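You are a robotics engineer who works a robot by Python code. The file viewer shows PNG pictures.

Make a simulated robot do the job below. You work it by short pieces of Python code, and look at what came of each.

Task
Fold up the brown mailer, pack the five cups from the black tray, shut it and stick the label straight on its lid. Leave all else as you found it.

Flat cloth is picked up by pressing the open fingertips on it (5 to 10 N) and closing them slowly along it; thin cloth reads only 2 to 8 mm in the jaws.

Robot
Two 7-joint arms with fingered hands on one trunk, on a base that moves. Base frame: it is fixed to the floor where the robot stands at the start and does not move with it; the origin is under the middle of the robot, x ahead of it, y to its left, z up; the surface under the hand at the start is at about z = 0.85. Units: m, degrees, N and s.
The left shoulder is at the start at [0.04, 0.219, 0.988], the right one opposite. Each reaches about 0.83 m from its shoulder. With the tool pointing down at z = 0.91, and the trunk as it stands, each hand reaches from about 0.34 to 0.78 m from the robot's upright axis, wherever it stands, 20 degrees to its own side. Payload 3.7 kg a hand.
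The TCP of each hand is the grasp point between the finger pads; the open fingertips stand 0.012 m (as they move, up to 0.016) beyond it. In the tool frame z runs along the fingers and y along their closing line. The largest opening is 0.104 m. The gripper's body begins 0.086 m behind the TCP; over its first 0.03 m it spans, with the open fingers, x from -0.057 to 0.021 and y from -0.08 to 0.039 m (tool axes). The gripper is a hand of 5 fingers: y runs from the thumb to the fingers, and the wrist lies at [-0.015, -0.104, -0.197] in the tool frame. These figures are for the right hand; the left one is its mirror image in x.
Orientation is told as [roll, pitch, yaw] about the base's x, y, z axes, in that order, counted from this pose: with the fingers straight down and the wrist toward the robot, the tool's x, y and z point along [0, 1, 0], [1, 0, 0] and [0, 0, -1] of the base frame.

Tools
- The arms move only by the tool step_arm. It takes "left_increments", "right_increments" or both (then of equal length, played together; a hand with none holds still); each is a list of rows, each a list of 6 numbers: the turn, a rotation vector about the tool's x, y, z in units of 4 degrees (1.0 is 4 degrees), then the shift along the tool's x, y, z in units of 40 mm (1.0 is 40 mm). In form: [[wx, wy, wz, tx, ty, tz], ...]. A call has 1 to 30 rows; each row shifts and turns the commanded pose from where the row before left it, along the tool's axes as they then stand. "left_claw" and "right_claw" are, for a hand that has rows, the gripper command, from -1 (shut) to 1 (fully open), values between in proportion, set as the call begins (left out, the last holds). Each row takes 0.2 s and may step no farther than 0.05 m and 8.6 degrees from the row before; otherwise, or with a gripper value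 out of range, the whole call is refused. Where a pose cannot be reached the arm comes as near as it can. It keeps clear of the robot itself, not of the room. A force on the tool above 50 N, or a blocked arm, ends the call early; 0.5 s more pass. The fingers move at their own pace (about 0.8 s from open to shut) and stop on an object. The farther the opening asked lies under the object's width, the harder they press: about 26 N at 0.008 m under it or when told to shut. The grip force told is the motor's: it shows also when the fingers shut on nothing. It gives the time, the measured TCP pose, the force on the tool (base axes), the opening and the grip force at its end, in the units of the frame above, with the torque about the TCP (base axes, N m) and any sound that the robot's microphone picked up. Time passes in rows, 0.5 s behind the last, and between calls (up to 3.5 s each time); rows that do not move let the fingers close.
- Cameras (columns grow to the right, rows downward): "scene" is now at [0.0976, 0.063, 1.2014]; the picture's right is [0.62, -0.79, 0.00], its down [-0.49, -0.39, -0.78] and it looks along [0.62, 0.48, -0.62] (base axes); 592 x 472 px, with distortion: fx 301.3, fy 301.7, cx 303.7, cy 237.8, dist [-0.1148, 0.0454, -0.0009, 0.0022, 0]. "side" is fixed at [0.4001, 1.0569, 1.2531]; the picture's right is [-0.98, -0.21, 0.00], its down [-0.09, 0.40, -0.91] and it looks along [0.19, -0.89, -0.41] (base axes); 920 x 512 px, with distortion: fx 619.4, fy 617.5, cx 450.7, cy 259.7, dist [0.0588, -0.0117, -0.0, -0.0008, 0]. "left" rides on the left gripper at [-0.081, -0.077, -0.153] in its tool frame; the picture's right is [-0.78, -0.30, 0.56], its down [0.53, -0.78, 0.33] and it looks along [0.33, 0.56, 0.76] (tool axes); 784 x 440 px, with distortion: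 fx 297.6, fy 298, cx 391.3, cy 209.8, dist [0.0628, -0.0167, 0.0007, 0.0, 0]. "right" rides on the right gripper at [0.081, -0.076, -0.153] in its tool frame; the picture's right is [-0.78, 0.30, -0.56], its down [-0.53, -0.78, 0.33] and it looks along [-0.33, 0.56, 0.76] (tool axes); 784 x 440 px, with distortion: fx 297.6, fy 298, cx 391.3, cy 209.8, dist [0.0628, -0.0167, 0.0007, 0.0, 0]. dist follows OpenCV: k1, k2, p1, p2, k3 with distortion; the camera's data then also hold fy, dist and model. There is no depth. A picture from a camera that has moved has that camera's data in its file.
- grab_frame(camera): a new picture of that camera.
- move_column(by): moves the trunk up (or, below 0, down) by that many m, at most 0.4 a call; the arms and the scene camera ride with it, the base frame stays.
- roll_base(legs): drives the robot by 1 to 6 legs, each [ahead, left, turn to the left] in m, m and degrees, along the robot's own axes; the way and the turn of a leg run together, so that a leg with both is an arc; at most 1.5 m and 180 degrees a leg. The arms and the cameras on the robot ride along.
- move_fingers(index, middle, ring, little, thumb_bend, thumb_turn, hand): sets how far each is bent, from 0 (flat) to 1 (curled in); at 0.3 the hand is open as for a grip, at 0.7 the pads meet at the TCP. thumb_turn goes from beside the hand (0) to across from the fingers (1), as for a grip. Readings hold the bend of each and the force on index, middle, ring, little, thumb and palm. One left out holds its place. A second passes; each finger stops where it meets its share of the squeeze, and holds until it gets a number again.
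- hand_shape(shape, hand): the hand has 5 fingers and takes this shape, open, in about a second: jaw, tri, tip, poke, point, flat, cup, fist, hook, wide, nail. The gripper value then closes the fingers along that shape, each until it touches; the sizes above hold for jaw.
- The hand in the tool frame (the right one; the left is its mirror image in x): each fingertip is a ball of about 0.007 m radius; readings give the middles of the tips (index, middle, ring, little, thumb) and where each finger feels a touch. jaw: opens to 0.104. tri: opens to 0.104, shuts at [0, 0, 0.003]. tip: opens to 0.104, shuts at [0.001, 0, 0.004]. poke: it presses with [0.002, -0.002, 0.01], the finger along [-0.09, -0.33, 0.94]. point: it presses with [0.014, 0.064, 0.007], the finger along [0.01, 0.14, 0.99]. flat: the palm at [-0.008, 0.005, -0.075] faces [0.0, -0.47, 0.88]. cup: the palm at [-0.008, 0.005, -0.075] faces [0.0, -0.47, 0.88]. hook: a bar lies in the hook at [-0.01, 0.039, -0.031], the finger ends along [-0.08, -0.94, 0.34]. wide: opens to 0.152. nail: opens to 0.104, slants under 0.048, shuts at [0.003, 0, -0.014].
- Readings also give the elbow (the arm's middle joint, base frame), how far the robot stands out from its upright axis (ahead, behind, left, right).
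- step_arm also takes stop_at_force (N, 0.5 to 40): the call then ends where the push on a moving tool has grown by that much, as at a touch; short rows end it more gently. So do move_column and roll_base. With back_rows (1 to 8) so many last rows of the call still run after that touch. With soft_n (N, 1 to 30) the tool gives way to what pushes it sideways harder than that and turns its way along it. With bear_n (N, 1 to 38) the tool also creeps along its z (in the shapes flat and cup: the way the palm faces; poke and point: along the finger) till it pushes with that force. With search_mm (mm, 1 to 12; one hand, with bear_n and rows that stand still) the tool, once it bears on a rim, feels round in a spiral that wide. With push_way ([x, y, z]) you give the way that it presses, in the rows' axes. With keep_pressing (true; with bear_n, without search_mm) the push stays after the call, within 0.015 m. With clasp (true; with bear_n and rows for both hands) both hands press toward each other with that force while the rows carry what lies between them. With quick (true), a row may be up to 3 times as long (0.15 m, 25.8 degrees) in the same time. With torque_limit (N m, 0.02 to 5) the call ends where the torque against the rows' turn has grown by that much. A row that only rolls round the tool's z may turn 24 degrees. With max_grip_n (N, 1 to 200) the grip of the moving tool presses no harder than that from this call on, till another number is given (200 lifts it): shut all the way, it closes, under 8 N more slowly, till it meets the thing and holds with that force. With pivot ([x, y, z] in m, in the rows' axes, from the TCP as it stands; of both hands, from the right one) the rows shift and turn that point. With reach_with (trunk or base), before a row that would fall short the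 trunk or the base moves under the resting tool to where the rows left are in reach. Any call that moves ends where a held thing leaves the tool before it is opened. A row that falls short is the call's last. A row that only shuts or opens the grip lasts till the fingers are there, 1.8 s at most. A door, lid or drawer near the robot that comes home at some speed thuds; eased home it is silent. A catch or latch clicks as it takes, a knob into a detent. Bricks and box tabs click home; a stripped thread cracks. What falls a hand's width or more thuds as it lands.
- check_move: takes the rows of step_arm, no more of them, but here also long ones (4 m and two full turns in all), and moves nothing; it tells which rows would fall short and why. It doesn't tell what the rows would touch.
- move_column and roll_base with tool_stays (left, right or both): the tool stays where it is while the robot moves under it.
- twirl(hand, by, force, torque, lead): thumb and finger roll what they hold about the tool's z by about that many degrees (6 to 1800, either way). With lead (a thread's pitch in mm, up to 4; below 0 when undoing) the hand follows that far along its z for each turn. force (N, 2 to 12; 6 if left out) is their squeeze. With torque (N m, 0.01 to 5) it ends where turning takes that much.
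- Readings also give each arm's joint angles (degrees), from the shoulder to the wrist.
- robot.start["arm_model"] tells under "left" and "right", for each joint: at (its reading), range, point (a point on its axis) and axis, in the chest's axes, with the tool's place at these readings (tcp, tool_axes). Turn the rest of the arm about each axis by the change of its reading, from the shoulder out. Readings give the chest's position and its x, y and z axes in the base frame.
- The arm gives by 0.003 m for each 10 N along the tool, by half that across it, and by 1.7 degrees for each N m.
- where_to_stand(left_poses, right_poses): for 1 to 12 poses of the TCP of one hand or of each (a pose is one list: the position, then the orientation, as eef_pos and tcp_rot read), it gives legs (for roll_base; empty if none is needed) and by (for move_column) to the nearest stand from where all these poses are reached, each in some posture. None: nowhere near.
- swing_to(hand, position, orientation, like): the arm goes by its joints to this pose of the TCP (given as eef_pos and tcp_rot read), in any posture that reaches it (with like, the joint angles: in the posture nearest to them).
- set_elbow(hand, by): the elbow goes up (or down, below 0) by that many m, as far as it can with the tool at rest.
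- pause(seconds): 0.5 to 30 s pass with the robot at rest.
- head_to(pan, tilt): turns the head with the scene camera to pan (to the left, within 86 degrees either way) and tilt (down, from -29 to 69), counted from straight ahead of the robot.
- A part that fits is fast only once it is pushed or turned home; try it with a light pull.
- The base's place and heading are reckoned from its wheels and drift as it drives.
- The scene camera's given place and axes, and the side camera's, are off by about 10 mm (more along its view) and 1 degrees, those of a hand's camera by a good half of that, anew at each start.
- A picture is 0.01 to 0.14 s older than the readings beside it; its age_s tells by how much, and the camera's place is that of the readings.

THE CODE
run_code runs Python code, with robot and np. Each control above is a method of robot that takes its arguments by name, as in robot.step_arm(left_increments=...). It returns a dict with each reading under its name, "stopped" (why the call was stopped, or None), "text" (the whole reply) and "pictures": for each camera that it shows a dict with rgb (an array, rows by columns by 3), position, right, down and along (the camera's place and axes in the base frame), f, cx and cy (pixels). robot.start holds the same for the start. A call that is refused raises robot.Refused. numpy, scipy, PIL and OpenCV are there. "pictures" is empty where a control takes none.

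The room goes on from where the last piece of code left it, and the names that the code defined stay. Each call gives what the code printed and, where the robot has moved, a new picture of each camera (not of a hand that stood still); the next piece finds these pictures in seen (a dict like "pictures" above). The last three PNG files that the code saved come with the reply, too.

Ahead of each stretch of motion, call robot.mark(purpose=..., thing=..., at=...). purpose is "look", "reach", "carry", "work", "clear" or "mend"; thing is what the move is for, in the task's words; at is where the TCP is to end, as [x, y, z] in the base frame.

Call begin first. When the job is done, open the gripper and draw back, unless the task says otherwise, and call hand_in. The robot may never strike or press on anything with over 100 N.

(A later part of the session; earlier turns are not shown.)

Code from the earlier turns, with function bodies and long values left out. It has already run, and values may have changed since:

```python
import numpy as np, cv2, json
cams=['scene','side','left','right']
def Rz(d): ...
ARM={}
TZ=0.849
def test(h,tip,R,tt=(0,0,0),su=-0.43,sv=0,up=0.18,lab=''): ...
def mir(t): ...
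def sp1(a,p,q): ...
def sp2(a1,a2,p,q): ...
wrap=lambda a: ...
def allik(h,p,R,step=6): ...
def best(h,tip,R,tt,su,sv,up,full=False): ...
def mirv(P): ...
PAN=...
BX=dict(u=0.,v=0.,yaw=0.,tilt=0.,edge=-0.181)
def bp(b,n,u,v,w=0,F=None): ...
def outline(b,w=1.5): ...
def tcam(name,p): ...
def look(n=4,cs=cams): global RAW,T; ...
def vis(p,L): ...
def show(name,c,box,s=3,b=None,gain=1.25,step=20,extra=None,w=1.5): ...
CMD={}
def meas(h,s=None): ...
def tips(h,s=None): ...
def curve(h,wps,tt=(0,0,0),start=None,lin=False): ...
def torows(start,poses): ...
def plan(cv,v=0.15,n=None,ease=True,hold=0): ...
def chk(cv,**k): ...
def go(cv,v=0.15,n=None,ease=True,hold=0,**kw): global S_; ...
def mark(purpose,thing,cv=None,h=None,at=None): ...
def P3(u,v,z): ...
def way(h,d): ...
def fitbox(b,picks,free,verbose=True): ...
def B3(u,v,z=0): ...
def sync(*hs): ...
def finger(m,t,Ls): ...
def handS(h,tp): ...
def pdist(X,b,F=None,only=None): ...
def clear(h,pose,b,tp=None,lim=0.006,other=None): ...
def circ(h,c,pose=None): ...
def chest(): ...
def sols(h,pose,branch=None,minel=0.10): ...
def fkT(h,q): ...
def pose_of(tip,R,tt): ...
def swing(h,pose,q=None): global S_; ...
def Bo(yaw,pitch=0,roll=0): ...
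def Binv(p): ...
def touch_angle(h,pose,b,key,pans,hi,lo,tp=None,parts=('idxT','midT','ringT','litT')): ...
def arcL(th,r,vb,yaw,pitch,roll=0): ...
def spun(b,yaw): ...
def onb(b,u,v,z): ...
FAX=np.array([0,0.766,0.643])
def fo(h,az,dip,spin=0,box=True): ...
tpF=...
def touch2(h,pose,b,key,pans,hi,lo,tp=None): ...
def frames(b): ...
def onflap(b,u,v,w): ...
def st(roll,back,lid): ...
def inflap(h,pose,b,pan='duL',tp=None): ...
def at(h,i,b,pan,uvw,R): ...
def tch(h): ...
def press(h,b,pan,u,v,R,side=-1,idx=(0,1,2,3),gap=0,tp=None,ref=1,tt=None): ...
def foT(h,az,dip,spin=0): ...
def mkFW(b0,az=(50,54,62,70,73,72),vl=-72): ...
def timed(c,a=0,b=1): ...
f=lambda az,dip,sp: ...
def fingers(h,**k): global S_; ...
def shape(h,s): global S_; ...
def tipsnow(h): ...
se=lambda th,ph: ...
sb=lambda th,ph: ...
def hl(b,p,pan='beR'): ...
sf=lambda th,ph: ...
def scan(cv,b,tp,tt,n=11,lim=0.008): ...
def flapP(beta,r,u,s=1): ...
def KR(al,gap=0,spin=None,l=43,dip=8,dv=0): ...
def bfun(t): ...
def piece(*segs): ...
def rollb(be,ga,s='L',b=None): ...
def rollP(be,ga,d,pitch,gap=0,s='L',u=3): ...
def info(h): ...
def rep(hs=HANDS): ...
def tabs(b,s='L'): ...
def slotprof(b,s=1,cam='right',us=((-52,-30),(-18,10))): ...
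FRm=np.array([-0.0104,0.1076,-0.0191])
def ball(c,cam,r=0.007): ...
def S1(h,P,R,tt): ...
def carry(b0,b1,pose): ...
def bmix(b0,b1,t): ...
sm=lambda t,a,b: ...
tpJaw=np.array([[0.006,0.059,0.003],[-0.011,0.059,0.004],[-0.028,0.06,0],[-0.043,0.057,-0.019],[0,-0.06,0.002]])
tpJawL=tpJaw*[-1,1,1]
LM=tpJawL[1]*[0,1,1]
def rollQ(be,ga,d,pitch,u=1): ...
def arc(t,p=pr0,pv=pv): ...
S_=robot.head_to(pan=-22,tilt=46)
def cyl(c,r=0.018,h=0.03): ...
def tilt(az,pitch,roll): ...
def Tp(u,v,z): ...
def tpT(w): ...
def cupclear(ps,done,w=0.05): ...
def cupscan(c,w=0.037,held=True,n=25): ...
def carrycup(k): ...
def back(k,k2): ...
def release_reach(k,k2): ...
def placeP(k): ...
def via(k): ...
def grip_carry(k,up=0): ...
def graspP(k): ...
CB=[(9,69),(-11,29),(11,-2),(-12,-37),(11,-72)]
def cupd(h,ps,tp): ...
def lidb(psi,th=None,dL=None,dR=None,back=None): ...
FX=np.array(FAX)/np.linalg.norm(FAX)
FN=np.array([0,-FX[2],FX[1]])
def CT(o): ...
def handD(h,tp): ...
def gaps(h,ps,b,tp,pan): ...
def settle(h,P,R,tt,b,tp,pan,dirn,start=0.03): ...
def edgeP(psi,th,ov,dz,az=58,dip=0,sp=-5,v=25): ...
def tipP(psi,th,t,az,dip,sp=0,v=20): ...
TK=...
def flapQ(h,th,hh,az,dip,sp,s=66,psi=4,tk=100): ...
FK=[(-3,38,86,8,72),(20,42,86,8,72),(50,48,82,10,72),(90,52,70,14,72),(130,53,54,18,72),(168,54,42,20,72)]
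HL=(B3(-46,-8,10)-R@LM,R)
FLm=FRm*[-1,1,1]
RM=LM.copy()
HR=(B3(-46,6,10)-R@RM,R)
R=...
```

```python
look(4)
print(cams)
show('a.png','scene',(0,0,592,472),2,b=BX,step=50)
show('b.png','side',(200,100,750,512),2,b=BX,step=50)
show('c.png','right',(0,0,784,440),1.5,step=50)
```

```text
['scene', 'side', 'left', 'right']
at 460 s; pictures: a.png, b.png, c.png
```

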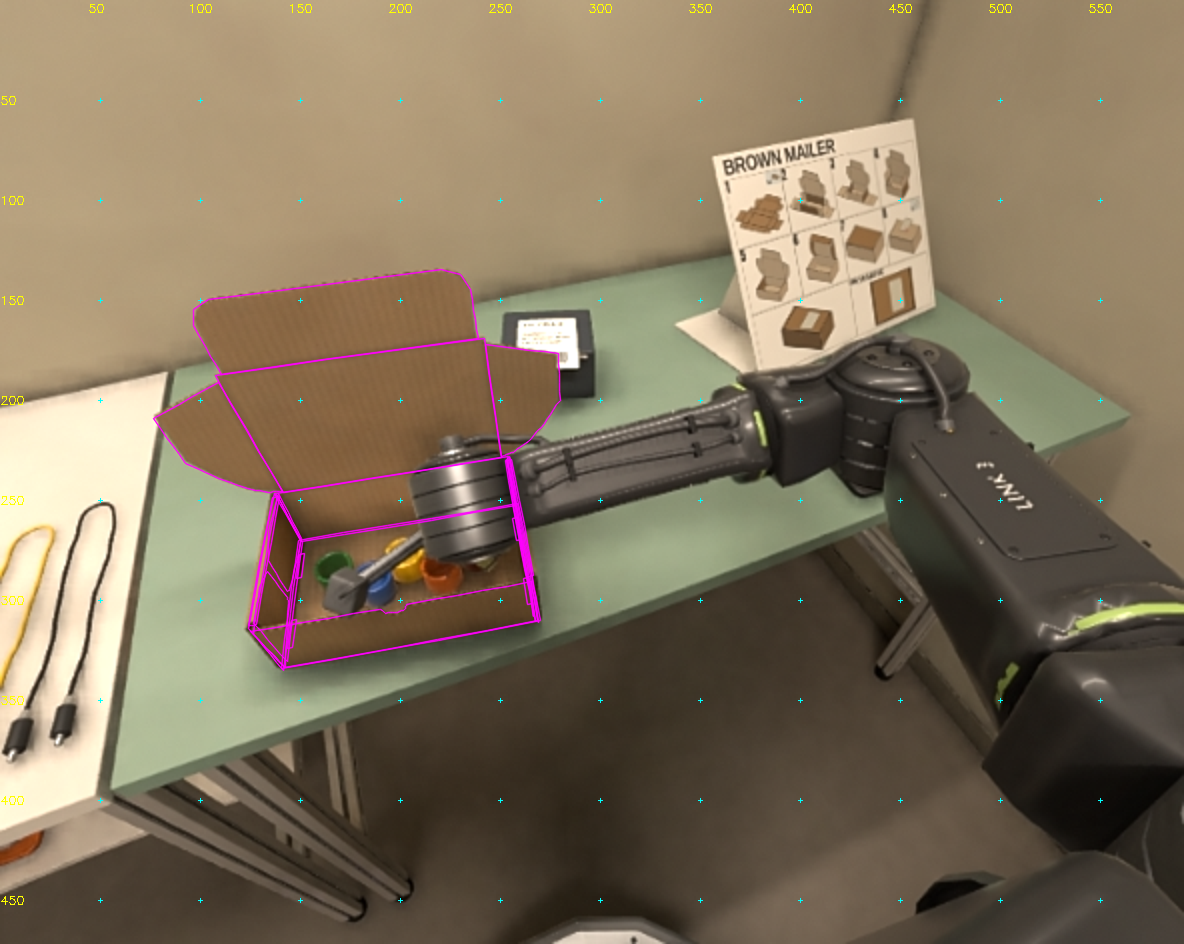

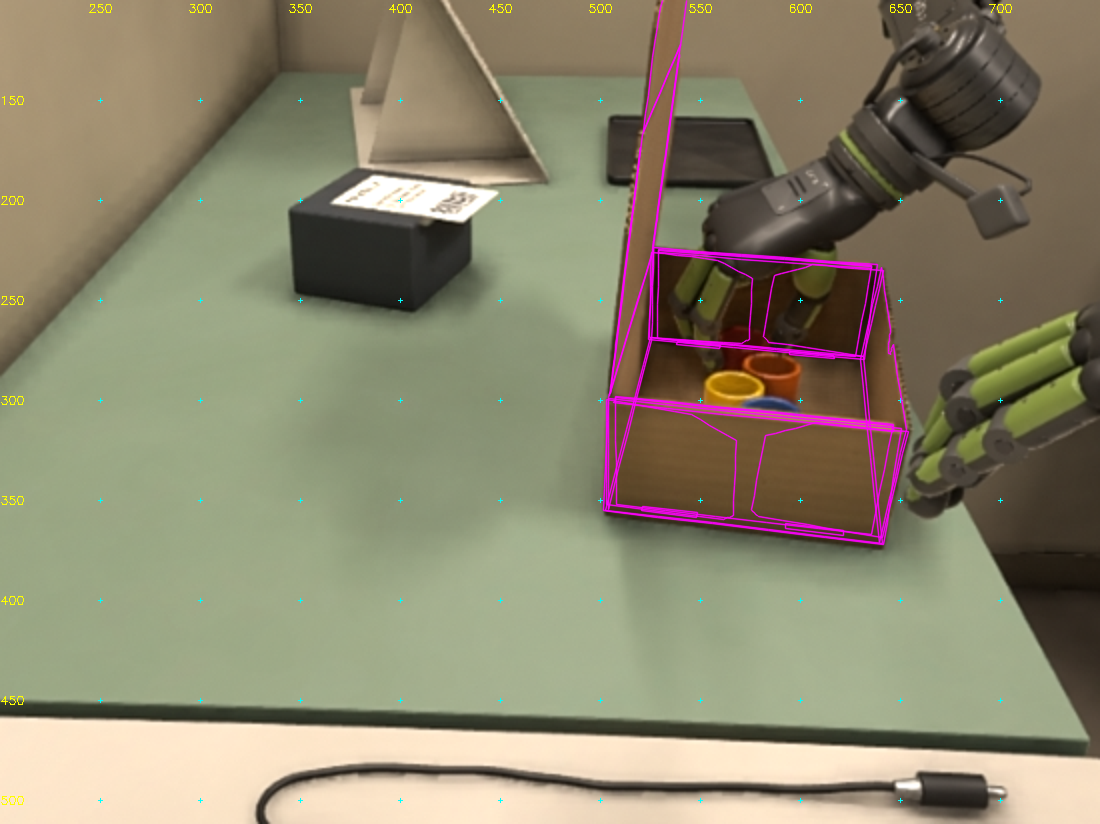

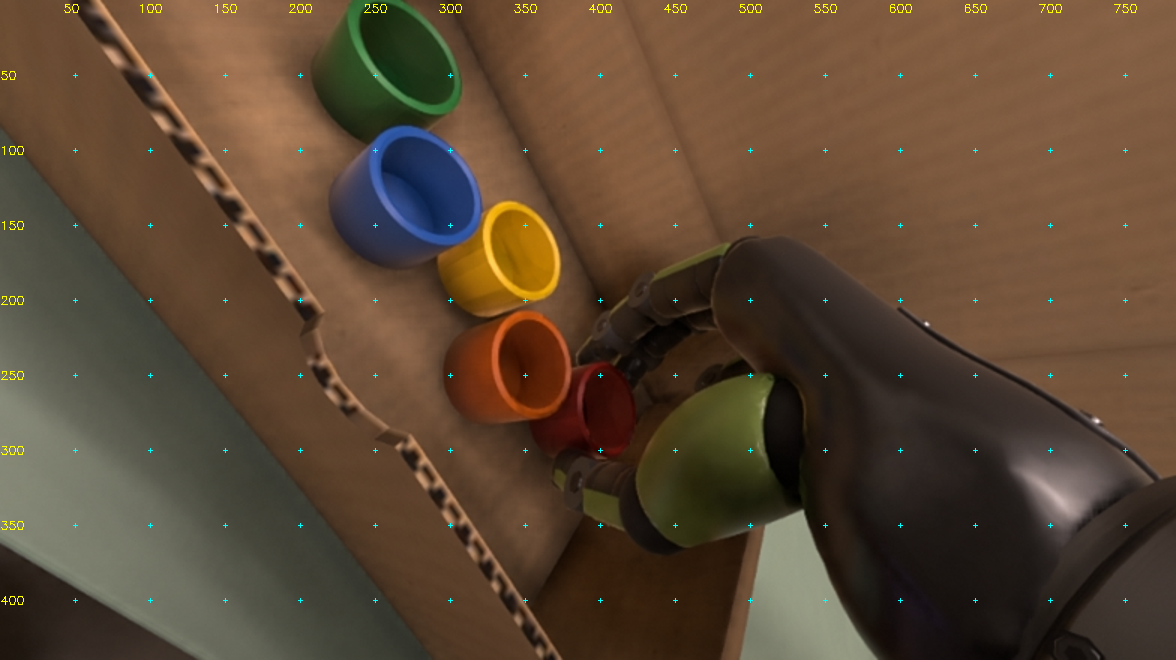

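```python
look(12,['scene'])
show('a.png','scene',(350,55,475,190),8,step=500,gain=1.0)
for n,v in PAN.items():
    if n in('lid','tuck','duL','duR','back','front','inL','topL','outL'): print(n,v)
print(tpF['right'],FRm,FAX,tpJaw,LM,RM)
print(robot.start['text'][:3000])
```

```text
front ('base', (-77, 0), (0, 1), [(-77, -118), (-77, 118), (-150, 118), (-150, 11.4), (-142, 8), (-139, 0), (-142, -8), (-150, -11.4), (-150, -118)])
back ('base', (77.3, 0), (0, -1), [(77.3, -118), (151, -118), (151, 118), (77.3, 118)])
lid ('back', (151, 0), (0, -1), [(151, -111), (302, -111), (302, 111), (151, 111)])
tuck ('lid', (302, 0), (0, -1), [(302, -106), (350, -106), (364, -100), (370, -86), (370, 86), (364, 100), (350, 106), (302, 106)])
duL ('lid', (0, 111), (1, 0), [(153, 111), (156, 124), (167, 140), (188, 158), (215.6, 175), (272, 175), (295, 111)])
outL ('base', (0, 120.7), (1, 0), [(-78, 120.7), (78, 120.7), (78, 194.7), (-78, 194.7)])
topL ('outL', (0, 194.7), (1, 0), [(-74.5, 194.7), (74.5, 194.7), (74.3, 201.5), (-74.3, 201.5)])
inL ('topL', (0, 201.5), (1, 0), [(-74.3, 201.5), (74.3, 201.5), (71.3, 272.6), (-71.3, 272.6)])
duR ('lid', (0, -111), (-1, 0), [(153, -111), (156, -124), (167, -140), (188, -158), (215.6, -175), (272, -175), (295, -111)])
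[[ 0.0127  0.0963 -0.0232]
 [-0.0106  0.1062 -0.0207]
 [-0.0329  0.0967 -0.0239]
 [-0.0547  0.0748 -0.038 ]
 [ 0.0405  0.0575 -0.047 ]] [-0.0104  0.1076 -0.0191] [0.    0.766 0.643] [[ 0.006  0.059  0.003]
 [-0.011  0.059  0.004]
 [-0.028  0.06   0.   ]
 [-0.043  0.057 -0.019]
 [ 0.    -0.06   0.002]] [0.    0.059 0.004] [0.    0.059 0.004]
clock: 0.0
left_eef_pos: [0.3426, 0.494, 0.9669]
left_tcp_rot: [0.1, 0.0, 0.0]
left_ft_force: [0.1, -0.2, -0.4]
left_ft_torque: [-0.03, 0.02, 0.0]
left_opening: 0.1037
left_grip_force: 0.2
left_shape: jaw
left_bend: [0.3, 0.3, 0.3, 0.3, 0.3, 0.97]
left_finger forces: [0.1, 0.1, 0.0, 0.1, 0.0, 0.0]
left_fingertips: [[-0.006, 0.0583, 0.0034], [0.0109, 0.0589, 0.0036], [0.0284, 0.0594, 0.0005], [0.0429, 0.0576, -0.0185], [0.0001, -0.0588, 0.0021]]
left_joint angles: [-21.3, 80.8, 66.9, 108.1, 87.9, -99.3, 9.6]
left_elbow: [0.0371, 0.5341, 0.9545]
right_eef_pos: [0.4207, 0.0567, 0.9884]
right_tcp_rot: [-0.1, -0.1, 0.0]
right_ft_force: [0.1, 1.4, -0.1]
right_ft_torque: [0.01, -0.02, 0.01]
right_opening: 0.1034
right_grip_force: 0.0
right_shape: jaw
right_bend: [0.3, 0.3, 0.3, 0.3, 0.3, 0.97]
right_finger forces: [0.1, 0.0, 0.0, 0.0, 0.0, 0.1]
right_fingertips: [[0.0058, 0.0588, 0.0026], [-0.0112, 0.0585, 0.0035], [-0.0283, 0.0588, 0.0003], [-0.0424, 0.0571, -0.0193], [0.0002, -0.0588, 0.0025]]
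right_joint angles: [116.3, 8.9, -79.8, 98.7, -99.3, 99.8, -91.8]
right_elbow: [0.3229, -0.2486, 1.1313]
trunk travel left (down, up): [-0.225, 0.246]
robot x, y, heading: [-0.0039, -0.0021, -0.1]
stands out: [0.498, 0.428, 0.594, 0.3]
chest position: [0.001, 0.0026, 0.9872]
chest axes: [[1.0, 0.0, -0.0004], [0.0, 1.0, -0.0024], [0.0004, 0.0024, 1.0]]
head pan, tilt: [38.0, 38.5]
at 464 s; pictures: a.png
```

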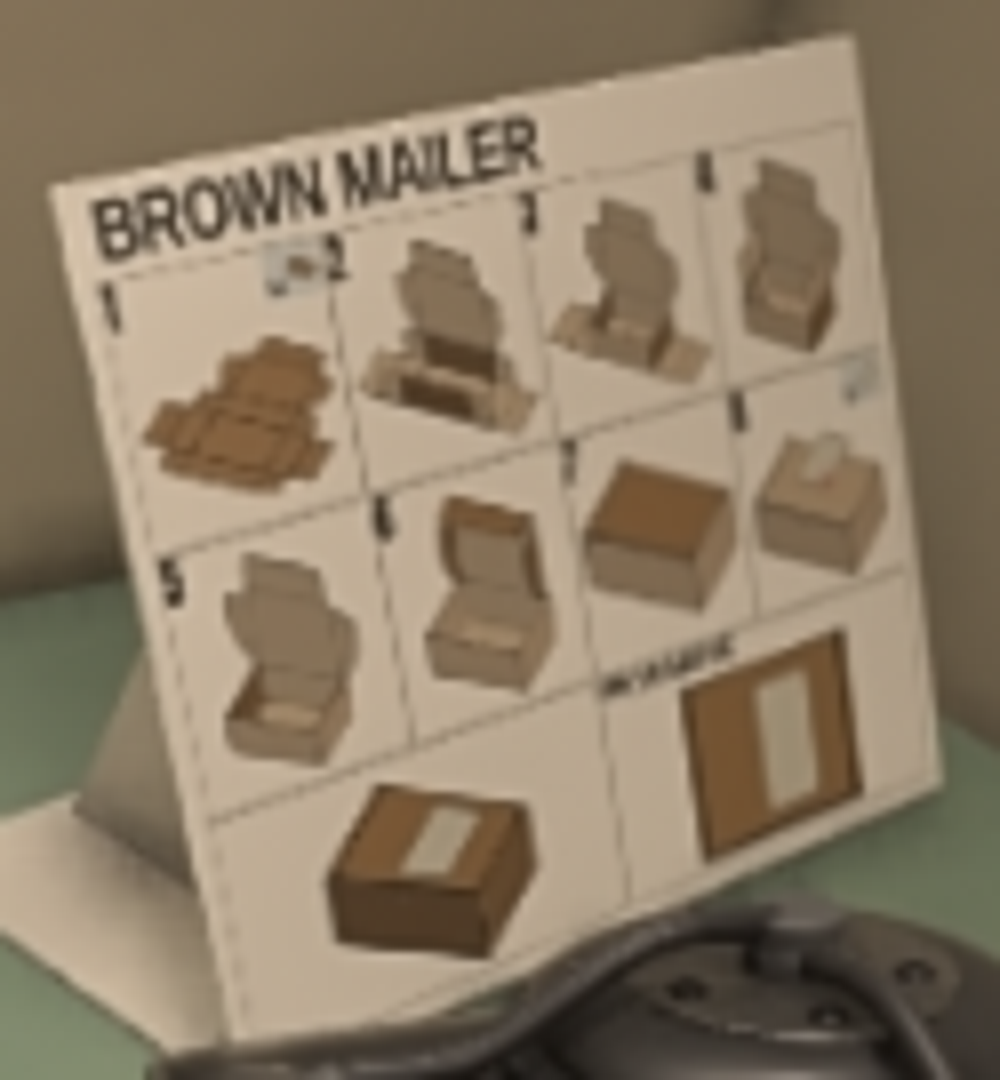

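```python
def jo(h,az,dip,spin=0):
    "jaw from the side: z at azimuth az toward the box's middle, dipping; index on top; spin>0 turns the palm down"
    a,d=np.radians([az,dip]); z=np.array([np.cos(a)*np.cos(d),np.sin(a)*np.cos(d),-np.sin(d)])
    x=np.array([np.cos(a)*np.sin(d),np.sin(a)*np.sin(d),np.cos(d)]); y=np.cross(z,x); s=np.radians(spin)
    x,y=x*np.cos(s)-y*np.sin(s),y*np.cos(s)+x*np.sin(s)
    R=np.c_[x,y,z]
    if h=='left': R=np.diag([1,-1,1])@R@np.diag([-1,1,1])
    return Rz(BX['yaw'])@R
TPJ={'right':tpJaw,'left':tpJawL}
JM={'right':np.array([-0.011,0.059,0.004]),'left':np.array([0.011,0.059,0.004])}
def flapJ(h,th,hh,az,dip,sp,s=66,psi=4,tk=97):
    sd='R' if h=='right' else 'L'; sg=-1 if h=='right' else 1; n_='du'+sd
    b=lidb(psi,tk); b[n_]=th; R=jo(h,az,dip,sp); n=frames(b)[n_][0][:,2]
    return settle(h,bp(b,n_,151+s,sg*(111+hh),-9),R,JM[h],b,TPJ[h],n_,n),R,b
for h in ('right','left'):
    print(h)
    for az in (40,55,70,85):
        for dip in (10,25,40):
            o=[]
            for sp in (0,20,40):
                P,R,b=flapJ(h,0,50,az,dip,sp); s=sols(h,(P-R@JM[h],R),False)
                o.append(round(s[0][0]) if s else None)
            P,R,b=flapJ(h,0,50,az,dip,0)
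            print(az,dip,o,gaps(h,(P-R@JM[h],R),b,TPJ[h],'duR' if h=='right' else 'duL')[1])
```

```text
right
40 10 [17, 19, 17] {'idx': (np.float64(-0.9), [249, -185]), 'ring': (np.float64(4.7), [209, -187])}
40 25 [23, 22, 24] {'idx': (np.float64(-6.5), [265, -179]), 'ring': (np.float64(3.9), [220, -188]), 'mid': (np.float64(5.0), [246, -191]), 'lit': (np.float64(6.8), [203, -186])}
40 40 [20, 22, 20] {'idx': (np.float64(-5.2), [277, -170]), 'mid': (np.float64(-1.6), [264, -184]), 'lit': (np.float64(3.2), [213, -186]), 'ring': (np.float64(3.7), [234, -188])}
55 10 [17, 16, 5] {'idx': (np.float64(0.1), [242, -183]), 'ring': (np.float64(4.2), [204, -177]), 'mid': (np.float64(6.3), [223, -186])}
55 25 [16, 20, 26] {'idx': (np.float64(0.1), [253, -182]), 'ring': (np.float64(4.2), [210, -182])}
55 40 [22, 19, 21] {'idx': (np.float64(-0.3), [280, -180])}
70 10 [19, 19, 27] {'idx': (np.float64(0.1), [240, -180]), 'ring': (np.float64(1.2), [202, -171]), 'mid': (np.float64(3.9), [217, -161])}
70 25 [16, 22, 32] {'idx': (np.float64(0.1), [248, -180]), 'ring': (np.float64(2.2), [205, -174]), 'mid': (np.float64(5.5), [217, -161])}
70 40 [19, 21, 27] {'idx': (np.float64(0.1), [271, -185])}
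85 10 [27, 36, 45] {'ring': (np.float64(0.1), [201, -168]), 'mid': (np.float64(0.7), [217, -161]), 'idx': (np.float64(2.0), [237, -174])}
85 25 [23, 31, 40] {'ring': (np.float64(0.2), [203, -172]), 'mid': (np.float64(0.3), [217, -161]), 'idx': (np.float64(0.4), [246, -178])}
85 40 [22, 28, 38] {'idx': (np.float64(0.0), [258, -179]), 'mid': (np.float64(2.0), [217, -161]), 'ring': (np.float64(2.1), [207, -175])}
left
40 10 [28, 16, 13] {'idx': (np.float64(-0.9), [249, 185]), 'ring': (np.float64(4.7), [209, 187])}
40 25 [31, 33, 39] {'idx': (np.float64(-6.5), [265, 179]), 'ring': (np.float64(3.9), [220, 188]), 'mid': (np.float64(5.0), [246, 191]), 'lit': (np.float64(6.8), [203, 186])}
40 40 [35, 32, 35] {'idx': (np.float64(-5.2), [277, 170]), 'mid': (np.float64(-1.6), [264, 184]), 'lit': (np.float64(3.2), [213, 186]), 'ring': (np.float64(3.7), [234, 188])}
55 10 [33, 29, 44] {'idx': (np.float64(0.1), [242, 183]), 'ring': (np.float64(4.2), [204, 177]), 'mid': (np.float64(6.3), [223, 186])}
55 25 [32, 39, 49] {'idx': (np.float64(0.1), [253, 182]), 'ring': (np.float64(4.2), [210, 182])}
55 40 [36, 37, 44] {'idx': (np.float64(-0.3), [280, 180])}
70 10 [43, 45, 39] {'idx': (np.float64(0.1), [240, 180]), 'ring': (np.float64(1.2), [202, 171]), 'mid': (np.float64(3.9), [217, 161])}
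70 25 [40, 48, 33] {'idx': (np.float64(0.1), [248, 180]), 'ring': (np.float64(2.2), [205, 174]), 'mid': (np.float64(5.5), [217, 161])}
70 40 [40, 46, 57] {'idx': (np.float64(0.1), [271, 185])}
85 10 [50, 27, 29] {'ring': (np.float64(0.1), [201, 168]), 'mid': (np.float64(0.7), [217, 161]), 'idx': (np.float64(2.0), [237, 174])}
85 25 [53, 55, 41] {'ring': (np.float64(0.2), [203, 172]), 'mid': (np.float64(0.3), [217, 161]), 'idx': (np.float64(0.4), [246, 178])}
85 40 [49, 59, 49] {'idx': (np.float64(0.0), [258, 179]), 'mid': (np.float64(2.0), [217, 161]), 'ring': (np.float64(2.1), [207, 175])}
at 464 s; pictures: none, as the robot has not moved
```

```python
HOLD={'left':(B3(-46,-8,10)-Bo(-2,-3)@LM,Bo(-2,-3)),'right':(B3(-46,6,10)-Bo(2,-3)@RM,Bo(2,-3))}
def testJ(h,keys,s=64,other=None):
    h2='left' if h=='right' else 'right'; n_='duR' if h=='right' else 'duL'
    for th_,hh,az,dip,sp,psi in keys:
        P,R,b=flapJ(h,th_,hh,az,dip,sp,s=s,psi=psi); ps=(P-R@JM[h],R)
        g=gaps(h,ps,b,TPJ[h],n_)[1]
        c=clear(h,ps,b,TPJ[h],lim=0.010,other=other or (h2,HOLD[h2],TPJ[h2])); c={k:v for k,v in c.items() if not k.endswith(n_)}
        print(th_,np.round(Binv(P)).astype(int).tolist(),{k:(float(v[0]),v[1][0]-151,abs(v[1][1])-111) for k,v in g.items()},c,S1(h,P,R,JM[h]))
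KJ=[(-3,46,85,10,10,4),(20,48,80,10,10,9),(50,50,72,10,10,7),(90,50,58,10,10,4),(130,50,45,10,10,1),(172,50,32,10,10,-1)]
for h in('right','left'): print(h); testJ(h,KJ)
print(np.round(Binv(tips('right'))).tolist(), S_['right_bend'], S_['right_fingertips'])
```

```text
right
-3 [91, -156, 140] {'idx': (0.0, 87, 69), 'mid': (4.4, 64, 46), 'ring': (6.1, 49, 56)} {} [(32, [84, 66, -114, 112, -79, -26, -127])]
20 [62, -159, 137] {'idx': (0.0, 81, 46), 'mid': (0.8, 64, 48), 'ring': (3.5, 48, 55)} {} [(23, [86, 68, -120, 121, -63, -35, -145])]
50 [41, -152, 135] {'idx': (-0.0, 81, 48), 'mid': (2.2, 64, 50), 'ring': (8.0, 48, 55)} {} [(14, [16, 58, -42, 130, -27, -29, 155])]
90 [25, -123, 135] {'idx': (0.0, 81, 50), 'mid': (3.2, 64, 50)} {} [(10, [37, 48, -72, 134, -36, -66, 159])]
130 [33, -88, 138] {'idx': (0.0, 81, 53), 'mid': (2.4, 64, 50)} {'thb/hand': 6, 'thbT/hand': 4, 'flange/hand': -19, 'cam/hand': -26} [(13, [49, 30, -84, 126, -36, -92, 159])]
172 [65, -63, 139] {'idx': (-0.0, 81, 54), 'mid': (0.3, 64, 50), 'ring': (4.6, 48, 44)} {'idxT/lid': 7, 'midT/lid': 7, 'palm/hand': -4, 'flange/hand': -40, 'cam/hand': -18} [(11, [54, 15, -84, 109, -34, -104, 160])]
left
-3 [91, 156, 140] {'idx': (0.0, 87, 69), 'mid': (4.4, 64, 46), 'ring': (6.1, 49, 56)} {} [(41, [34, 39, -24, 81, 123, -47, 2])]
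20 [62, 159, 137] {'idx': (-0.0, 81, 46), 'mid': (0.8, 64, 48), 'ring': (3.5, 48, 55)} {} [(40, [26, 46, -24, 93, 124, -36, 5])]
50 [41, 152, 135] {'idx': (0.0, 81, 48), 'mid': (2.2, 64, 50), 'ring': (8.0, 48, 55)} {} [(38, [79, 66, -108, 106, -106, -23, -101])]
90 [25, 123, 135] {'idx': (0.0, 81, 50), 'mid': (3.2, 64, 50)} {} [(22, [22, 54, -42, 122, -15, -20, 145])]
130 [33, 88, 138] {'idx': (-0.0, 81, 53), 'mid': (2.4, 64, 50)} {'thb/hand': 6, 'thbT/hand': 5, 'flange/hand': -18, 'cam/hand': -25} [(18, [33, 44, -60, 126, -29, -50, 152])]
172 [65, 63, 139] {'idx': (-0.0, 81, 54), 'mid': (0.3, 64, 50), 'ring': (4.6, 48, 44)} {'idxT/lid': 7, 'midT/lid': 7, 'palm/hand': -3, 'flange/hand': -39, 'cam/hand': -17} [(17, [45, 29, -72, 117, -33, -73, 155])]
[[28.0, -57.0, 21.0], [34.0, -73.0, 26.0], [7.0, -82.0, 96.0], [10.0, -92.0, 103.0], [-10.0, -83.0, 21.0]] [0.59, 0.61, 1.0, 1.0, 0.57, 1.0] [[0.0091, 0.0194, 0.0037], [-0.0094, 0.0193, 0.0037], [-0.0254, -0.004, -0.0658], [-0.0371, -0.0053, -0.0707], [-0.0001, -0.0252, 0.0038]]
at 464 s; pictures: none, as the robot has not moved
```

```python
KJ=[(-3,48,88,12,5,4),(20,48,84,12,5,9),(50,50,80,12,5,7),(90,50,75,12,5,4),(130,50,70,12,5,1),(172,50,65,12,5,-1)]
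for h in('right','left'): print(h); testJ(h,KJ,s=60)
print('left, with the right hand where it is')
testJ('left',KJ,s=60,other=('right',meas('right'),S_['right_fingertips']))
N,X,r=handS('right',S_['right_fingertips']); p,R=meas('right'); Xw=Binv(p+X@R.T)
for n in('palm','flange','cam','idx','mid'): print(n,[np.round(x).astype(int).tolist() for k,x in zip(N,Xw) if k==n][:6])
```

```text
right
-3 [88, -158, 136] {'idx': (0.0, 83, 67), 'mid': (1.1, 60, 48), 'ring': (2.4, 44, 56)} {} [(31, [87, 68, -114, 113, -82, -19, -120])]
20 [62, -159, 133] {'mid': (0.0, 60, 48), 'idx': (0.4, 77, 45), 'ring': (2.4, 44, 55)} {} [(23, [89, 69, -120, 121, -62, -26, -141])]
50 [41, -151, 131] {'idx': (-0.0, 77, 47), 'mid': (1.5, 60, 50), 'ring': (7.3, 44, 56)} {} [(16, [92, 67, -126, 128, -50, -37, -154])]
90 [26, -123, 131] {'idx': (0.0, 77, 50), 'mid': (2.8, 60, 50)} {} [(11, [95, 57, -132, 133, -39, -55, -161])]
130 [33, -87, 134] {'idx': (0.0, 77, 52), 'mid': (2.1, 60, 50)} {} [(12, [44, 51, -72, 132, -22, -53, 159])]
172 [65, -63, 135] {'mid': (-0.0, 60, 50), 'idx': (0.1, 77, 53), 'ring': (1.7, 44, 42)} {'idxT/lid': 7, 'mid/lid': 7, 'midT/lid': 7, 'ringT/lid': 7} [(19, [42, 40, -66, 125, -20, -58, 151])]
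left
-3 [88, 158, 136] {'idx': (0.0, 83, 67), 'mid': (1.1, 60, 48), 'ring': (2.4, 44, 56)} {} [(46, [36, 40, -24, 80, 118, -52, 10])]
20 [62, 159, 133] {'mid': (-0.0, 60, 48), 'idx': (0.4, 77, 45), 'ring': (2.4, 44, 55)} {} [(45, [29, 46, -24, 91, 119, -43, 13])]
50 [41, 151, 131] {'idx': (0.0, 77, 47), 'mid': (1.5, 60, 50), 'ring': (7.3, 44, 56)} {} [(43, [23, 50, -24, 101, 115, -33, 19])]
90 [26, 123, 131] {'idx': (-0.0, 77, 50), 'mid': (2.8, 60, 50)} {} [(32, [86, 66, -114, 112, -97, -18, -107])]
130 [33, 87, 134] {'idx': (-0.0, 77, 52), 'mid': (2.1, 60, 50)} {} [(27, [90, 59, -120, 117, -58, -27, -142])]
172 [65, 63, 135] {'mid': (-0.0, 60, 50), 'idx': (0.1, 77, 53), 'ring': (1.7, 44, 42)} {'idxT/lid': 7, 'mid/lid': 7, 'midT/lid': 7, 'ringT/lid': 7} [(29, [43, 49, -60, 115, 0, -22, 140])]
left, with the right hand where it is
-3 [88, 158, 136] {'idx': (0.0, 83, 67), 'mid': (1.1, 60, 48), 'ring': (2.4, 44, 56)} {} [(46, [36, 40, -24, 80, 118, -52, 10])]
20 [62, 159, 133] {'mid': (-0.0, 60, 48), 'idx': (0.4, 77, 45), 'ring': (2.4, 44, 55)} {} [(45, [29, 46, -24, 91, 119, -43, 13])]
50 [41, 151, 131] {'idx': (0.0, 77, 47), 'mid': (1.5, 60, 50), 'ring': (7.3, 44, 56)} {} [(43, [23, 50, -24, 101, 115, -33, 19])]
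90 [26, 123, 131] {'idx': (-0.0, 77, 50), 'mid': (2.8, 60, 50)} {} [(32, [86, 66, -114, 112, -97, -18, -107])]
130 [33, 87, 134] {'idx': (-0.0, 77, 52), 'mid': (2.1, 60, 50)} {} [(27, [90, 59, -120, 117, -58, -27, -142])]
172 [65, 63, 135] {'mid': (-0.0, 60, 50), 'idx': (0.1, 77, 53), 'ring': (1.7, 44, 42)} {'idxT/lid': 7, 'mid/lid': 7, 'midT/lid': 7, 'ringT/lid': 7} [(29, [43, 49, -60, 115, 0, -22, 140])]
palm [[15, -35, 103], [1, -42, 111], [-13, -48, 118], [-27, -55, 125], [-41, -61, 133], [27, -51, 111]]
flange [[-53, -78, 152], [-72, -80, 172], [-91, -82, 192], [-109, -84, 213]]
cam [[-94, -51, 169], [-103, -32, 164], [-111, -12, 159], [-120, 7, 154], [-122, 7, 156]]
idx [[23, -33, 98], [29, -35, 85], [35, -37, 71], [41, -39, 58], [41, -39, 58], [39, -44, 46]]
mid [[35, -49, 106], [41, -51, 91], [47, -52, 77], [53, -54, 63], [53, -54, 63], [50, -60, 50]]
at 464 s; pictures: none, as the robot has not moved
```

```python
FM={'right':FRm,'left':FLm}
def edgeH(h,psi,th,ov,dz,az=58,dip=0,sp=-5,v=25):
    sg=1 if h=='right' else -1
    b=lidb(psi,th); R=fo(h,sg*az,dip,sp); P=bp(b,'tuck',370,sg*v,0)+Rz(BX['yaw'])@np.array([ov,0,8])*1e-3
    return settle(h,P,R,FM[h],b,tpF[h],'tuck',[0,0,-1])+[0,0,dz*1e-3],R,b
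def tipH(h,psi,th,t,az,dip,sp=0,v=20):
    sg=1 if h=='right' else -1
    b=lidb(psi,th); R=fo(h,sg*az,dip,sp); n=frames(b)['tuck'][0][:,2]
    return settle(h,bp(b,'tuck',302+t,sg*v,-9),R,FM[h],b,tpF[h],'tuck',n),R,b
print('left q',S_['left_joint angles'])
h='left'
for az in (58,40,20,0):
  for dip in (0,-10):
    print('az',az,'dip',dip)
    for psi,th_,ov in [(4.3,0,12),(13,4,12),(6,30,12),(4,60,10),(4,85,6)]:
        P,R,b=edgeH(h,psi,th_,ov,0,az=az,dip=dip,v=20); ps=(P-R@FM[h],R)
        print('  ',th_,np.round(Binv(P)).astype(int).tolist(),{k:(float(v[0]),v[1][0]-302,v[1][1]) for k,v in gaps(h,ps,b,tpF[h],'tuck')[1].items() if v[0]<4},S1(h,P,R,FM[h]))
```

```text
left q [74.1, 89.5, -68.9, 110.9, 107.6, -50.9, -22.1]
az 58 dip 0
   0 [75, -20, 304] {'lit': (0.1, 78, 79)} [(48, [69, 44, -60, 96, 112, -35, -40])]
   4 [38, -20, 297] {'lit': (0.1, 79, 79)} [(38, [80, 53, -78, 106, 123, -24, -44])]
   30 [36, -20, 290] {'lit': (0.1, 79, 79)} [(38, [79, 53, -78, 106, 123, -23, -45])]
   60 [18, -20, 264] {'lit': (0.1, 77, 76), 'mid': (3.2, 64, -18)} [(34, [80, 56, -84, 110, 129, -18, -51])]
   85 [7, -20, 238] {'lit': (0.0, 44, 35), 'ring': (1.3, 49, 2), 'mid': (2.7, 63, -18)} [(32, [76, 57, -84, 112, 130, -16, -56])]
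az 58 dip -10
   0 [75, -20, 321] {'lit': (0.1, 75, 83), 'palm': (3.1, 71, 94)} [(48, [58, 39, -48, 96, 113, -33, -48])]
   4 [38, -20, 315] {'lit': (0.1, 77, 83), 'palm': (3.5, 75, 94)} [(39, [63, 49, -60, 105, 123, -23, -51])]
   30 [36, -20, 308] {'lit': (0.1, 79, 83), 'palm': (3.9, 80, 94)} [(39, [62, 49, -60, 105, 123, -22, -53])]
   60 [18, -20, 281] {'lit': (0.1, 79, 81)} [(35, [57, 51, -60, 109, 125, -20, -57])]
   85 [7, -20, 248] {'lit': (0.2, 77, 75)} [(35, [47, 50, -54, 109, 122, -21, -61])]
az 40 dip 0
   0 [75, -20, 299] {'lit': (0.1, 76, 43), 'mid': (0.7, 77, -13), 'ring': (1.7, 79, 17), 'idx': (2.2, 69, -30)} [(29, [109, 47, -114, 115, 5, -15, 91])]
   4 [38, -20, 293] {'lit': (0.1, 75, 43), 'mid': (0.7, 76, -13), 'ring': (1.7, 79, 17), 'idx': (2.2, 71, -30)} [(21, [119, 48, -126, 123, -13, -20, 113])]
   30 [36, -20, 286] {'lit': (0.1, 72, 43), 'mid': (0.7, 74, -13), 'ring': (1.7, 77, 17), 'idx': (2.2, 74, -30)} [(20, [117, 48, -126, 124, -15, -21, 113])]
   60 [18, -20, 263] {'lit': (0.0, 61, 38), 'mid': (1.7, 69, -15), 'ring': (3.1, 69, 13)} [(17, [114, 50, -126, 127, -18, -24, 112])]
   85 [7, -20, 238] {'lit': (0.0, 62, 38), 'ring': (1.5, 56, 5), 'mid': (3.0, 64, -19)} [(16, [109, 51, -126, 128, -23, -27, 112])]
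az 40 dip -10
   0 [75, -20, 307] {'lit': (0.1, 76, 43), 'idx': (2.9, 75, -31)} [(30, [103, 46, -114, 114, -37, -22, 127])]
   4 [38, -20, 301] {'lit': (0.1, 75, 43), 'idx': (2.9, 77, -31)} [(22, [107, 49, -120, 122, -37, -27, 127])]
   30 [36, -20, 294] {'lit': (0.1, 72, 43), 'idx': (2.9, 79, -31)} [(22, [105, 49, -120, 122, -38, -28, 127])]
   60 [18, -20, 270] {'lit': (0.1, 70, 43)} [(19, [106, 49, -126, 125, -44, -33, 130])]
   85 [7, -20, 245] {'lit': (0.0, 61, 38)} [(19, [101, 49, -126, 125, -48, -36, 129])]
az 20 dip 0
   0 [75, -20, 306] {'idx': (0.1, 75, -37), 'lit': (3.6, 78, 35)} [(19, [123, 32, -126, 125, 8, -51, 112])]
   4 [38, -20, 300] {'idx': (0.1, 76, -37), 'lit': (3.6, 80, 35)} [(11, [129, 30, -132, 133, 6, -57, 119])]
   30 [36, -20, 293] {'idx': (0.1, 77, -37), 'lit': (3.6, 81, 35)} [(10, [127, 30, -132, 134, 4, -58, 119])]
   60 [18, -20, 265] {'idx': (0.2, 77, -37), 'ring': (1.4, 68, 6), 'lit': (3.1, 80, 35), 'mid': (3.3, 68, -18)} [(7, [127, 26, -138, 137, -2, -64, 127])]
   85 [7, -20, 237] {'ring': (0.0, 65, 5), 'mid': (1.7, 64, -19)} [(6, [120, 26, -138, 138, -6, -69, 125])]
az 20 dip -10
   0 [75, -20, 309] {'idx': (0.1, 76, -38), 'lit': (0.2, 75, 34)} [(20, [114, 31, -126, 124, -10, -60, 118])]
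   4 [38, -20, 303] {'idx': (0.1, 77, -38), 'lit': (0.2, 76, 34)} [(12, [119, 30, -132, 132, -11, -67, 123])]
   30 [36, -20, 296] {'idx': (0.1, 77, -38), 'lit': (0.2, 77, 34)} [(12, [117, 30, -132, 132, -12, -68, 123])]
   60 [18, -20, 269] {'idx': (0.1, 77, -38), 'lit': (0.8, 78, 34), 'ring': (2.3, 71, 7)} [(10, [111, 30, -132, 134, -17, -73, 120])]
   85 [7, -20, 239] {'ring': (0.0, 65, 5), 'idx': (3.0, 79, -38), 'mid': (3.3, 64, -19)} [(10, [104, 31, -132, 134, -22, -76, 118])]
az 0 dip 0
   0 [75, -20, 308] {'idx': (0.0, 77, -43)} [(21, [129, 10, -126, 123, 30, -76, 124])]
   4 [38, -20, 302] {'idx': (0.0, 76, -43)} [(14, [139, 3, -132, 130, 34, -76, 137])]
   30 [36, -20, 295] {'idx': (0.0, 75, -43)} [(13, [137, 3, -132, 131, 33, -78, 137])]
   60 [18, -20, 271] {'idx': (0.1, 73, -43)} [(10, [133, 1, -132, 134, 30, -84, 140])]
   85 [7, -20, 240] {'idx': (0.2, 73, -43)} [(9, [125, 1, -132, 135, 26, -92, 139])]
az 0 dip -10
   0 [75, -20, 310] {'idx': (0.1, 77, -43)} [(22, [113, 14, -120, 122, 11, -89, 116])]
   4 [38, -20, 304] {'idx': (0.1, 76, -43)} [(15, [119, 9, -126, 129, 15, -95, 126])]
   30 [36, -20, 297] {'idx': (0.1, 74, -43)} [(15, [125, 4, -132, 129, 19, -93, 135])]
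   60 [18, -20, 272] {'idx': (0.0, 72, -43)} [(13, [119, 3, -132, 131, 15, -100, 135])]
   85 [7, -20, 243] {'idx': (0.1, 72, -43)} [(13, [69, 23, -96, 131, -21, -100, 83])]
at 464 s; pictures: none, as the robot has not moved
```

```python
p,R=meas('right'); print('R axes in box',np.round(Rz(BX['yaw']).T@R,2), np.round(Binv(p),1), np.round(Binv(CMD['right'][0]),1), S_['right_ft_force'])
tpo=tpT(0.053); print(tpo)
for dz in (0,-0.012,-0.022):
    ps=(p+[0,0,dz],R); print(dz,np.round(Binv(ps[0]+np.array(tpo)@R.T)).tolist(),clear('right',ps,BX,tpo,lim=0.012),cupd('right',ps,tpo))
HR=(p+[0,0,-0.015],R)
h='left'
for key in [(4,110,56,45,10),(2,140,58,48,16),(-1,170,58,50,18)]:
    P,R_,b=tipH(h,*key,v=-10); ps=(P-R_@FM[h],R_)
    print(key,np.round(Binv(P)).astype(int).tolist(),{k:(float(v[0]),v[1][0]-302,v[1][1]) for k,v in gaps(h,ps,b,tpF[h],'tuck')[1].items() if v[0]<4},clear(h,ps,b,tpF[h],lim=0.015,other=('right',HR,tpo)))
    for s in sols(h,ps,False)[:40:4]: print('     ',round(s[0]),np.round(s[1]).astype(int).tolist(),np.round(s[2]-[0,0,TZ],2))
print(ARM['left']['rng'])
```

```text
R axes in box [[-0.36  0.92  0.16]
 [ 0.9   0.39 -0.21]
 [-0.26  0.07 -0.96]] [ 12.5 -71.8  25.9] [ 13.  -72.   26.8] [0.1, 0.5, -0.1]
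[[ 0.008   0.0335  0.004 ]
 [-0.009   0.0335  0.004 ]
 [-0.0249 -0.0078 -0.0505]
 [-0.0369 -0.0085 -0.0562]
 [ 0.     -0.0345  0.003 ]]
0 [[41.0, -52.0, 22.0], [47.0, -68.0, 27.0], [6.0, -86.0, 80.0], [9.0, -96.0, 89.0], [-19.0, -86.0, 21.0]] {'idxT/base': 12, 'thbT/base': 10, 'mid/back': 8, 'midT/back': 11, 'mid/lid': 10, 'lit/topR': 9, 'litT/topR': 9, 'lit/inR': 9, 'litT/inR': 9} 6
-0.012 [[41.0, -52.0, 10.0], [47.0, -68.0, 15.0], [6.0, -86.0, 68.0], [9.0, -96.0, 77.0], [-19.0, -86.0, 9.0]] {'idxT/base': 0, 'midT/base': 4, 'thbT/base': -2, 'mid/back': 8, 'midT/back': 11, 'lit/topR': 12, 'litT/topR': 9, 'lit/inR': 9, 'litT/inR': 9, 'idxT/table': 3, 'midT/table': 7, 'thbT/table': 0} 6
-0.022 [[41.0, -52.0, 0.0], [47.0, -68.0, 5.0], [6.0, -86.0, 58.0], [9.0, -96.0, 67.0], [-19.0, -86.0, -1.0]] {'idx/base': 4, 'idxT/base': -8, 'mid/base': 7, 'midT/base': -6, 'thb/base': 6, 'thbT/base': -7, 'mid/back': 7, 'midT/back': 11, 'litT/topR': 11, 'lit/inR': 9, 'litT/inR': 9, 'idx/table': 7, 'idxT/table': -7, 'mid/table': 10, 'midT/table': -3, 'thb/table': 8, 'thbT/table': -8} 4
(4, 110, 56, 45, 10) [12, 10, 215] {'ring': (-0.0, 50, 34), 'lit': (2.4, 52, 68)} {'midT/tuck': 5, 'ring/tuck': 13, 'ringT/tuck': 0, 'litT/tuck': 2}
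      22 [108, 58, -120, 122, 45, -9, 48] [-0.36  0.45  0.35]
      22 [88, 62, -96, 122, 67, -18, 20] [-0.37  0.46  0.29]
      22 [68, 61, -72, 122, 71, -28, 11] [-0.38  0.46  0.24]
      22 [49, 55, -48, 122, 71, -40, 3] [-0.38  0.44  0.18]
      22 [33, 39, -24, 122, 67, -59, -6] [-0.39  0.39  0.1 ]
      9 [122, 52, -138, 122, -36, -7, 135] [-0.36  0.43  0.4 ]
      3 [127, 48, -144, 122, -54, -11, 156] [-0.35  0.42  0.42]
(2, 140, 58, 48, 16) [26, 10, 190] {'ring': (0.0, 53, 34), 'lit': (3.3, 50, 68)} {'midT/tuck': 8, 'ring/tuck': 14, 'ringT/tuck': 0, 'litT/tuck': 3}
      28 [104, 56, -114, 116, 92, -14, 0] [-0.35  0.45  0.34]
      28 [84, 59, -90, 116, 86, -26, -1] [-0.36  0.45  0.28]
      28 [65, 56, -66, 116, 82, -37, -3] [-0.36  0.45  0.23]
      28 [47, 48, -42, 116, 76, -52, -7] [-0.37  0.42  0.16]
      27 [109, 55, -120, 116, 94, -11, -1] [-0.35  0.44  0.35]
      8 [-50, 139, 30, 116, -95, -10, -160] [-0.34  0.39  0.44]
(-1, 170, 58, 50, 18) [53, 10, 173] {'ring': (-0.0, 56, 34), 'lit': (0.7, 51, 67)} {'ringT/lid': 10, 'litT/lid': 9, 'midT/tuck': 11, 'ring/tuck': 11, 'ringT/tuck': 0, 'lit/tuck': 10, 'litT/tuck': 1}
      37 [98, 53, -108, 107, 107, -19, -18] [-0.33  0.43  0.32]
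      37 [79, 54, -84, 107, 94, -31, -13] [-0.34  0.44  0.27]
      37 [61, 50, -60, 107, 86, -43, -13] [-0.35  0.43  0.2 ]
      37 [45, 40, -36, 107, 77, -60, -16] [-0.35  0.39  0.14]
      21 [111, 48, -126, 107, 134, -10, -39] [-0.33  0.42  0.37]
      3 [-54, 144, 30, 107, -118, -14, -136] [-0.32  0.37  0.44]
[[ -66.  170.]
 [ -23.  147.]
 [-147.  147.]
 [   2.  144.]
 [-164.  164.]
 [-115.  115.]
 [-172.  172.]]
at 464 s; pictures: none, as the robot has not moved
```

```python
mark('clear','red cup',at=meas('right')[0])
S_=robot.step_arm(right_increments=[[0]*6],right_claw=0.02,max_grip_n=200); rep(); info('right')
mark('reach','tuck flap of the brown mailer',at=meas('left')[0])
shape('left','flat')
h='left'
EK=[edgeH(h,*k,az=40,dip=0,v=20)[:2] for k in [(4.3,0,16,14),(5,0,16,-4),(13,4,16,-6),(6,30,16,-9),(4,60,13,-3),(4,85,8,0)]]
print([np.round(Binv(k[0])).tolist() for k in EK]); print('now',np.round(Binv(CMD[h][0]+CMD[h][1]@FLm)))
pR,RR=CMD['right']
cv={'left':curve(h,[(B3(-20,170,275),fo(h,-35,5,-3)),(B3(45,35,318),EK[0][1]),EK[0]],FLm),'right':timed(curve('right',[(pR+[0,0,-0.021],None)]),0.2,0.9)}
scan(cv,BX,{'left':tpF['left'],'right':S_['right_fingertips']},{'left':FLm,'right':np.zeros(3)},n=9,lim=0.012)
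chk(cv,v=0.16)
```

```text
t 465.2 stopped: None {}
  left tcp [-139.7  329.9  149.2] err [ 0.3 -0.1 -0.8] 0.6deg F [ 0.4  0.4 -0.4] ff [0.1, 0.1, 0.1, 0.1, 0.0, 0.0] open 0.0963 q [74, 90, -69, 111, 108, -51, -22] elb z 0.30
  right tcp [-66.9 -84.1  25.9] err [-0.7  0.4 -0.9] 0.1deg F [ 0.4 -0.1  0.2] ff [0.1, 0.0, 0.0, 0.0, 0.0, 0.0] open 0.053 q [79, 26, -94, 108, 35, -84, 69] elb z 0.24
[[0.0084, 0.0338, 0.0041], [-0.0084, 0.0337, 0.0037], [-0.0244, -0.0069, -0.056], [-0.0361, -0.0075, -0.0618], [0.0001, -0.0338, 0.0031]] [0.49, 0.5, 0.95, 0.96, 0.5, 1.0] grip 0.1
[[41.0, -52.0, 22.0], [47.0, -67.0, 27.0], [6.0, -84.0, 86.0], [8.0, -94.0, 94.0], [-18.0, -85.0, 21.0]] None {}
t 466.3 stopped: None {}
  left tcp [-139.7  329.8  149.3] err [ 0.3 -0.2 -0.7] 0.6deg F [ 1.3  0.5 -0.6] ff [0.0, 0.1, 0.0, 0.1, 0.0, 0.1] open 0.096 q [74, 90, -69, 111, 108, -51, -22] elb z 0.30
[[-0.0116, 0.0946, -0.0236], [0.0115, 0.1019, -0.0153], [0.0317, 0.0943, -0.021], [0.0539, 0.0746, -0.0332], [-0.0457, 0.053, -0.0455]] [0.01, 0.03, 0.04, 0.02, 0.34, 0.18]
[[79.0, -20.0, 319.0], [76.0, -20.0, 301.0], [42.0, -20.0, 293.0], [40.0, -20.0, 283.0], [21.0, -20.0, 259.0], [9.0, -20.0, 238.0]]
now [-31. 285. 187.]
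0.00 l [-31, 285, 187] {} 33 r [13, -72, 27] {'thbT/base': 10, 'mid/back': 7, 'midT/back': 11, 'mid/lid': 9, 'lit/topR': 11, 'litT/topR': 11, 'lit/inR': 11, 'litT/inR': 11} 36
0.12 l [-30, 250, 221] {} 28 r [13, -72, 27] {'thbT/base': 10, 'mid/back': 7, 'midT/back': 11, 'mid/lid': 9, 'lit/topR': 11, 'litT/topR': 11, 'lit/inR': 11, 'litT/inR': 11} 36
0.25 l [-27, 214, 249] {} 24 r [13, -72, 26] {'thbT/base': 10, 'mid/back': 7, 'midT/back': 11, 'mid/lid': 9, 'lit/topR': 11, 'litT/topR': 11, 'lit/inR': 11, 'litT/inR': 11} 36
0.38 l [-21, 177, 272] {} 21 r [13, -72, 24] {'idxT/base': 9, 'thbT/base': 7, 'mid/back': 7, 'midT/back': 11, 'mid/lid': 11, 'lit/topR': 10, 'litT/topR': 10, 'lit/inR': 10, 'litT/inR': 10, 'thbT/table': 10} 37
0.50 l [-11, 138, 289] {} 19 r [13, -72, 19] {'idxT/base': 4, 'midT/base': 9, 'thbT/base': 2, 'mid/back': 7, 'midT/back': 10, 'lit/topR': 10, 'litT/topR': 10, 'lit/inR': 10, 'litT/inR': 10, 'idxT/table': 7, 'midT/table': 12, 'thbT/table': 5} 37
0.62 l [9, 98, 305] {} 20 r [13, -72, 13] {'idxT/base': -1, 'midT/base': 4, 'thbT/base': -3, 'mid/back': 7, 'midT/back': 10, 'lit/topR': 12, 'litT/topR': 11, 'lit/inR': 10, 'litT/inR': 10, 'idxT/table': 2, 'midT/table': 6, 'thbT/table': -1} 37
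0.75 l [32, 58, 316] {} 23 r [13, -72, 8] {'idx/base': 8, 'idxT/base': -6, 'mid/base': 12, 'midT/base': -1, 'thb/base': 10, 'thbT/base': -8, 'mid/back': 7, 'midT/back': 10, 'litT/topR': 11, 'lit/inR': 10, 'litT/inR': 10, 'idx/table': 11, 'idxT/table': -3, 'midT/table': 2, 'thbT/table': -5} 37
0.88 l [54, 19, 318] {} 26 r [13, -72, 6] {'idx/base': 6, 'idxT/base': -8, 'mid/base': 9, 'midT/base': -4, 'thb/base': 7, 'thbT/base': -9, 'mid/back': 7, 'midT/back': 10, 'litT/topR': 11, 'lit/inR': 10, 'litT/inR': 10, 'idx/table': 9, 'idxT/table': -5, 'midT/table': -1, 'thb/table': 10, 'thbT/table': -8} 38
1.00 l [79, -20, 319] {'idxT/tuck': 12} 30 r [13, -72, 6] {'idx/base': 6, 'idxT/base': -8, 'mid/base': 9, 'midT/base': -4, 'thb/base': 7, 'thbT/base': -9, 'mid/back': 7, 'midT/back': 10, 'litT/topR': 11, 'lit/inR': 10, 'litT/inR': 10, 'idx/table': 9, 'idxT/table': -6, 'mid/table': 12, 'midT/table': -1, 'thb/table': 10, 'thbT/table': -8} 38
rows 12 every row is in reach
left fingertips at the last pose, as now bent (base frame): [[0.452, 0.29, 1.158], [0.476, 0.3, 1.157], [0.482, 0.322, 1.159], [0.478, 0.355, 1.158], [0.396, 0.294, 1.145]]
right fingertips at the last pose, as now bent (base frame): [[0.438, 0.268, 0.851], [0.445, 0.253, 0.856], [0.403, 0.236, 0.915], [0.405, 0.227, 0.924], [0.379, 0.235, 0.85]]
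at 466 s; pictures: scene, right, side
```

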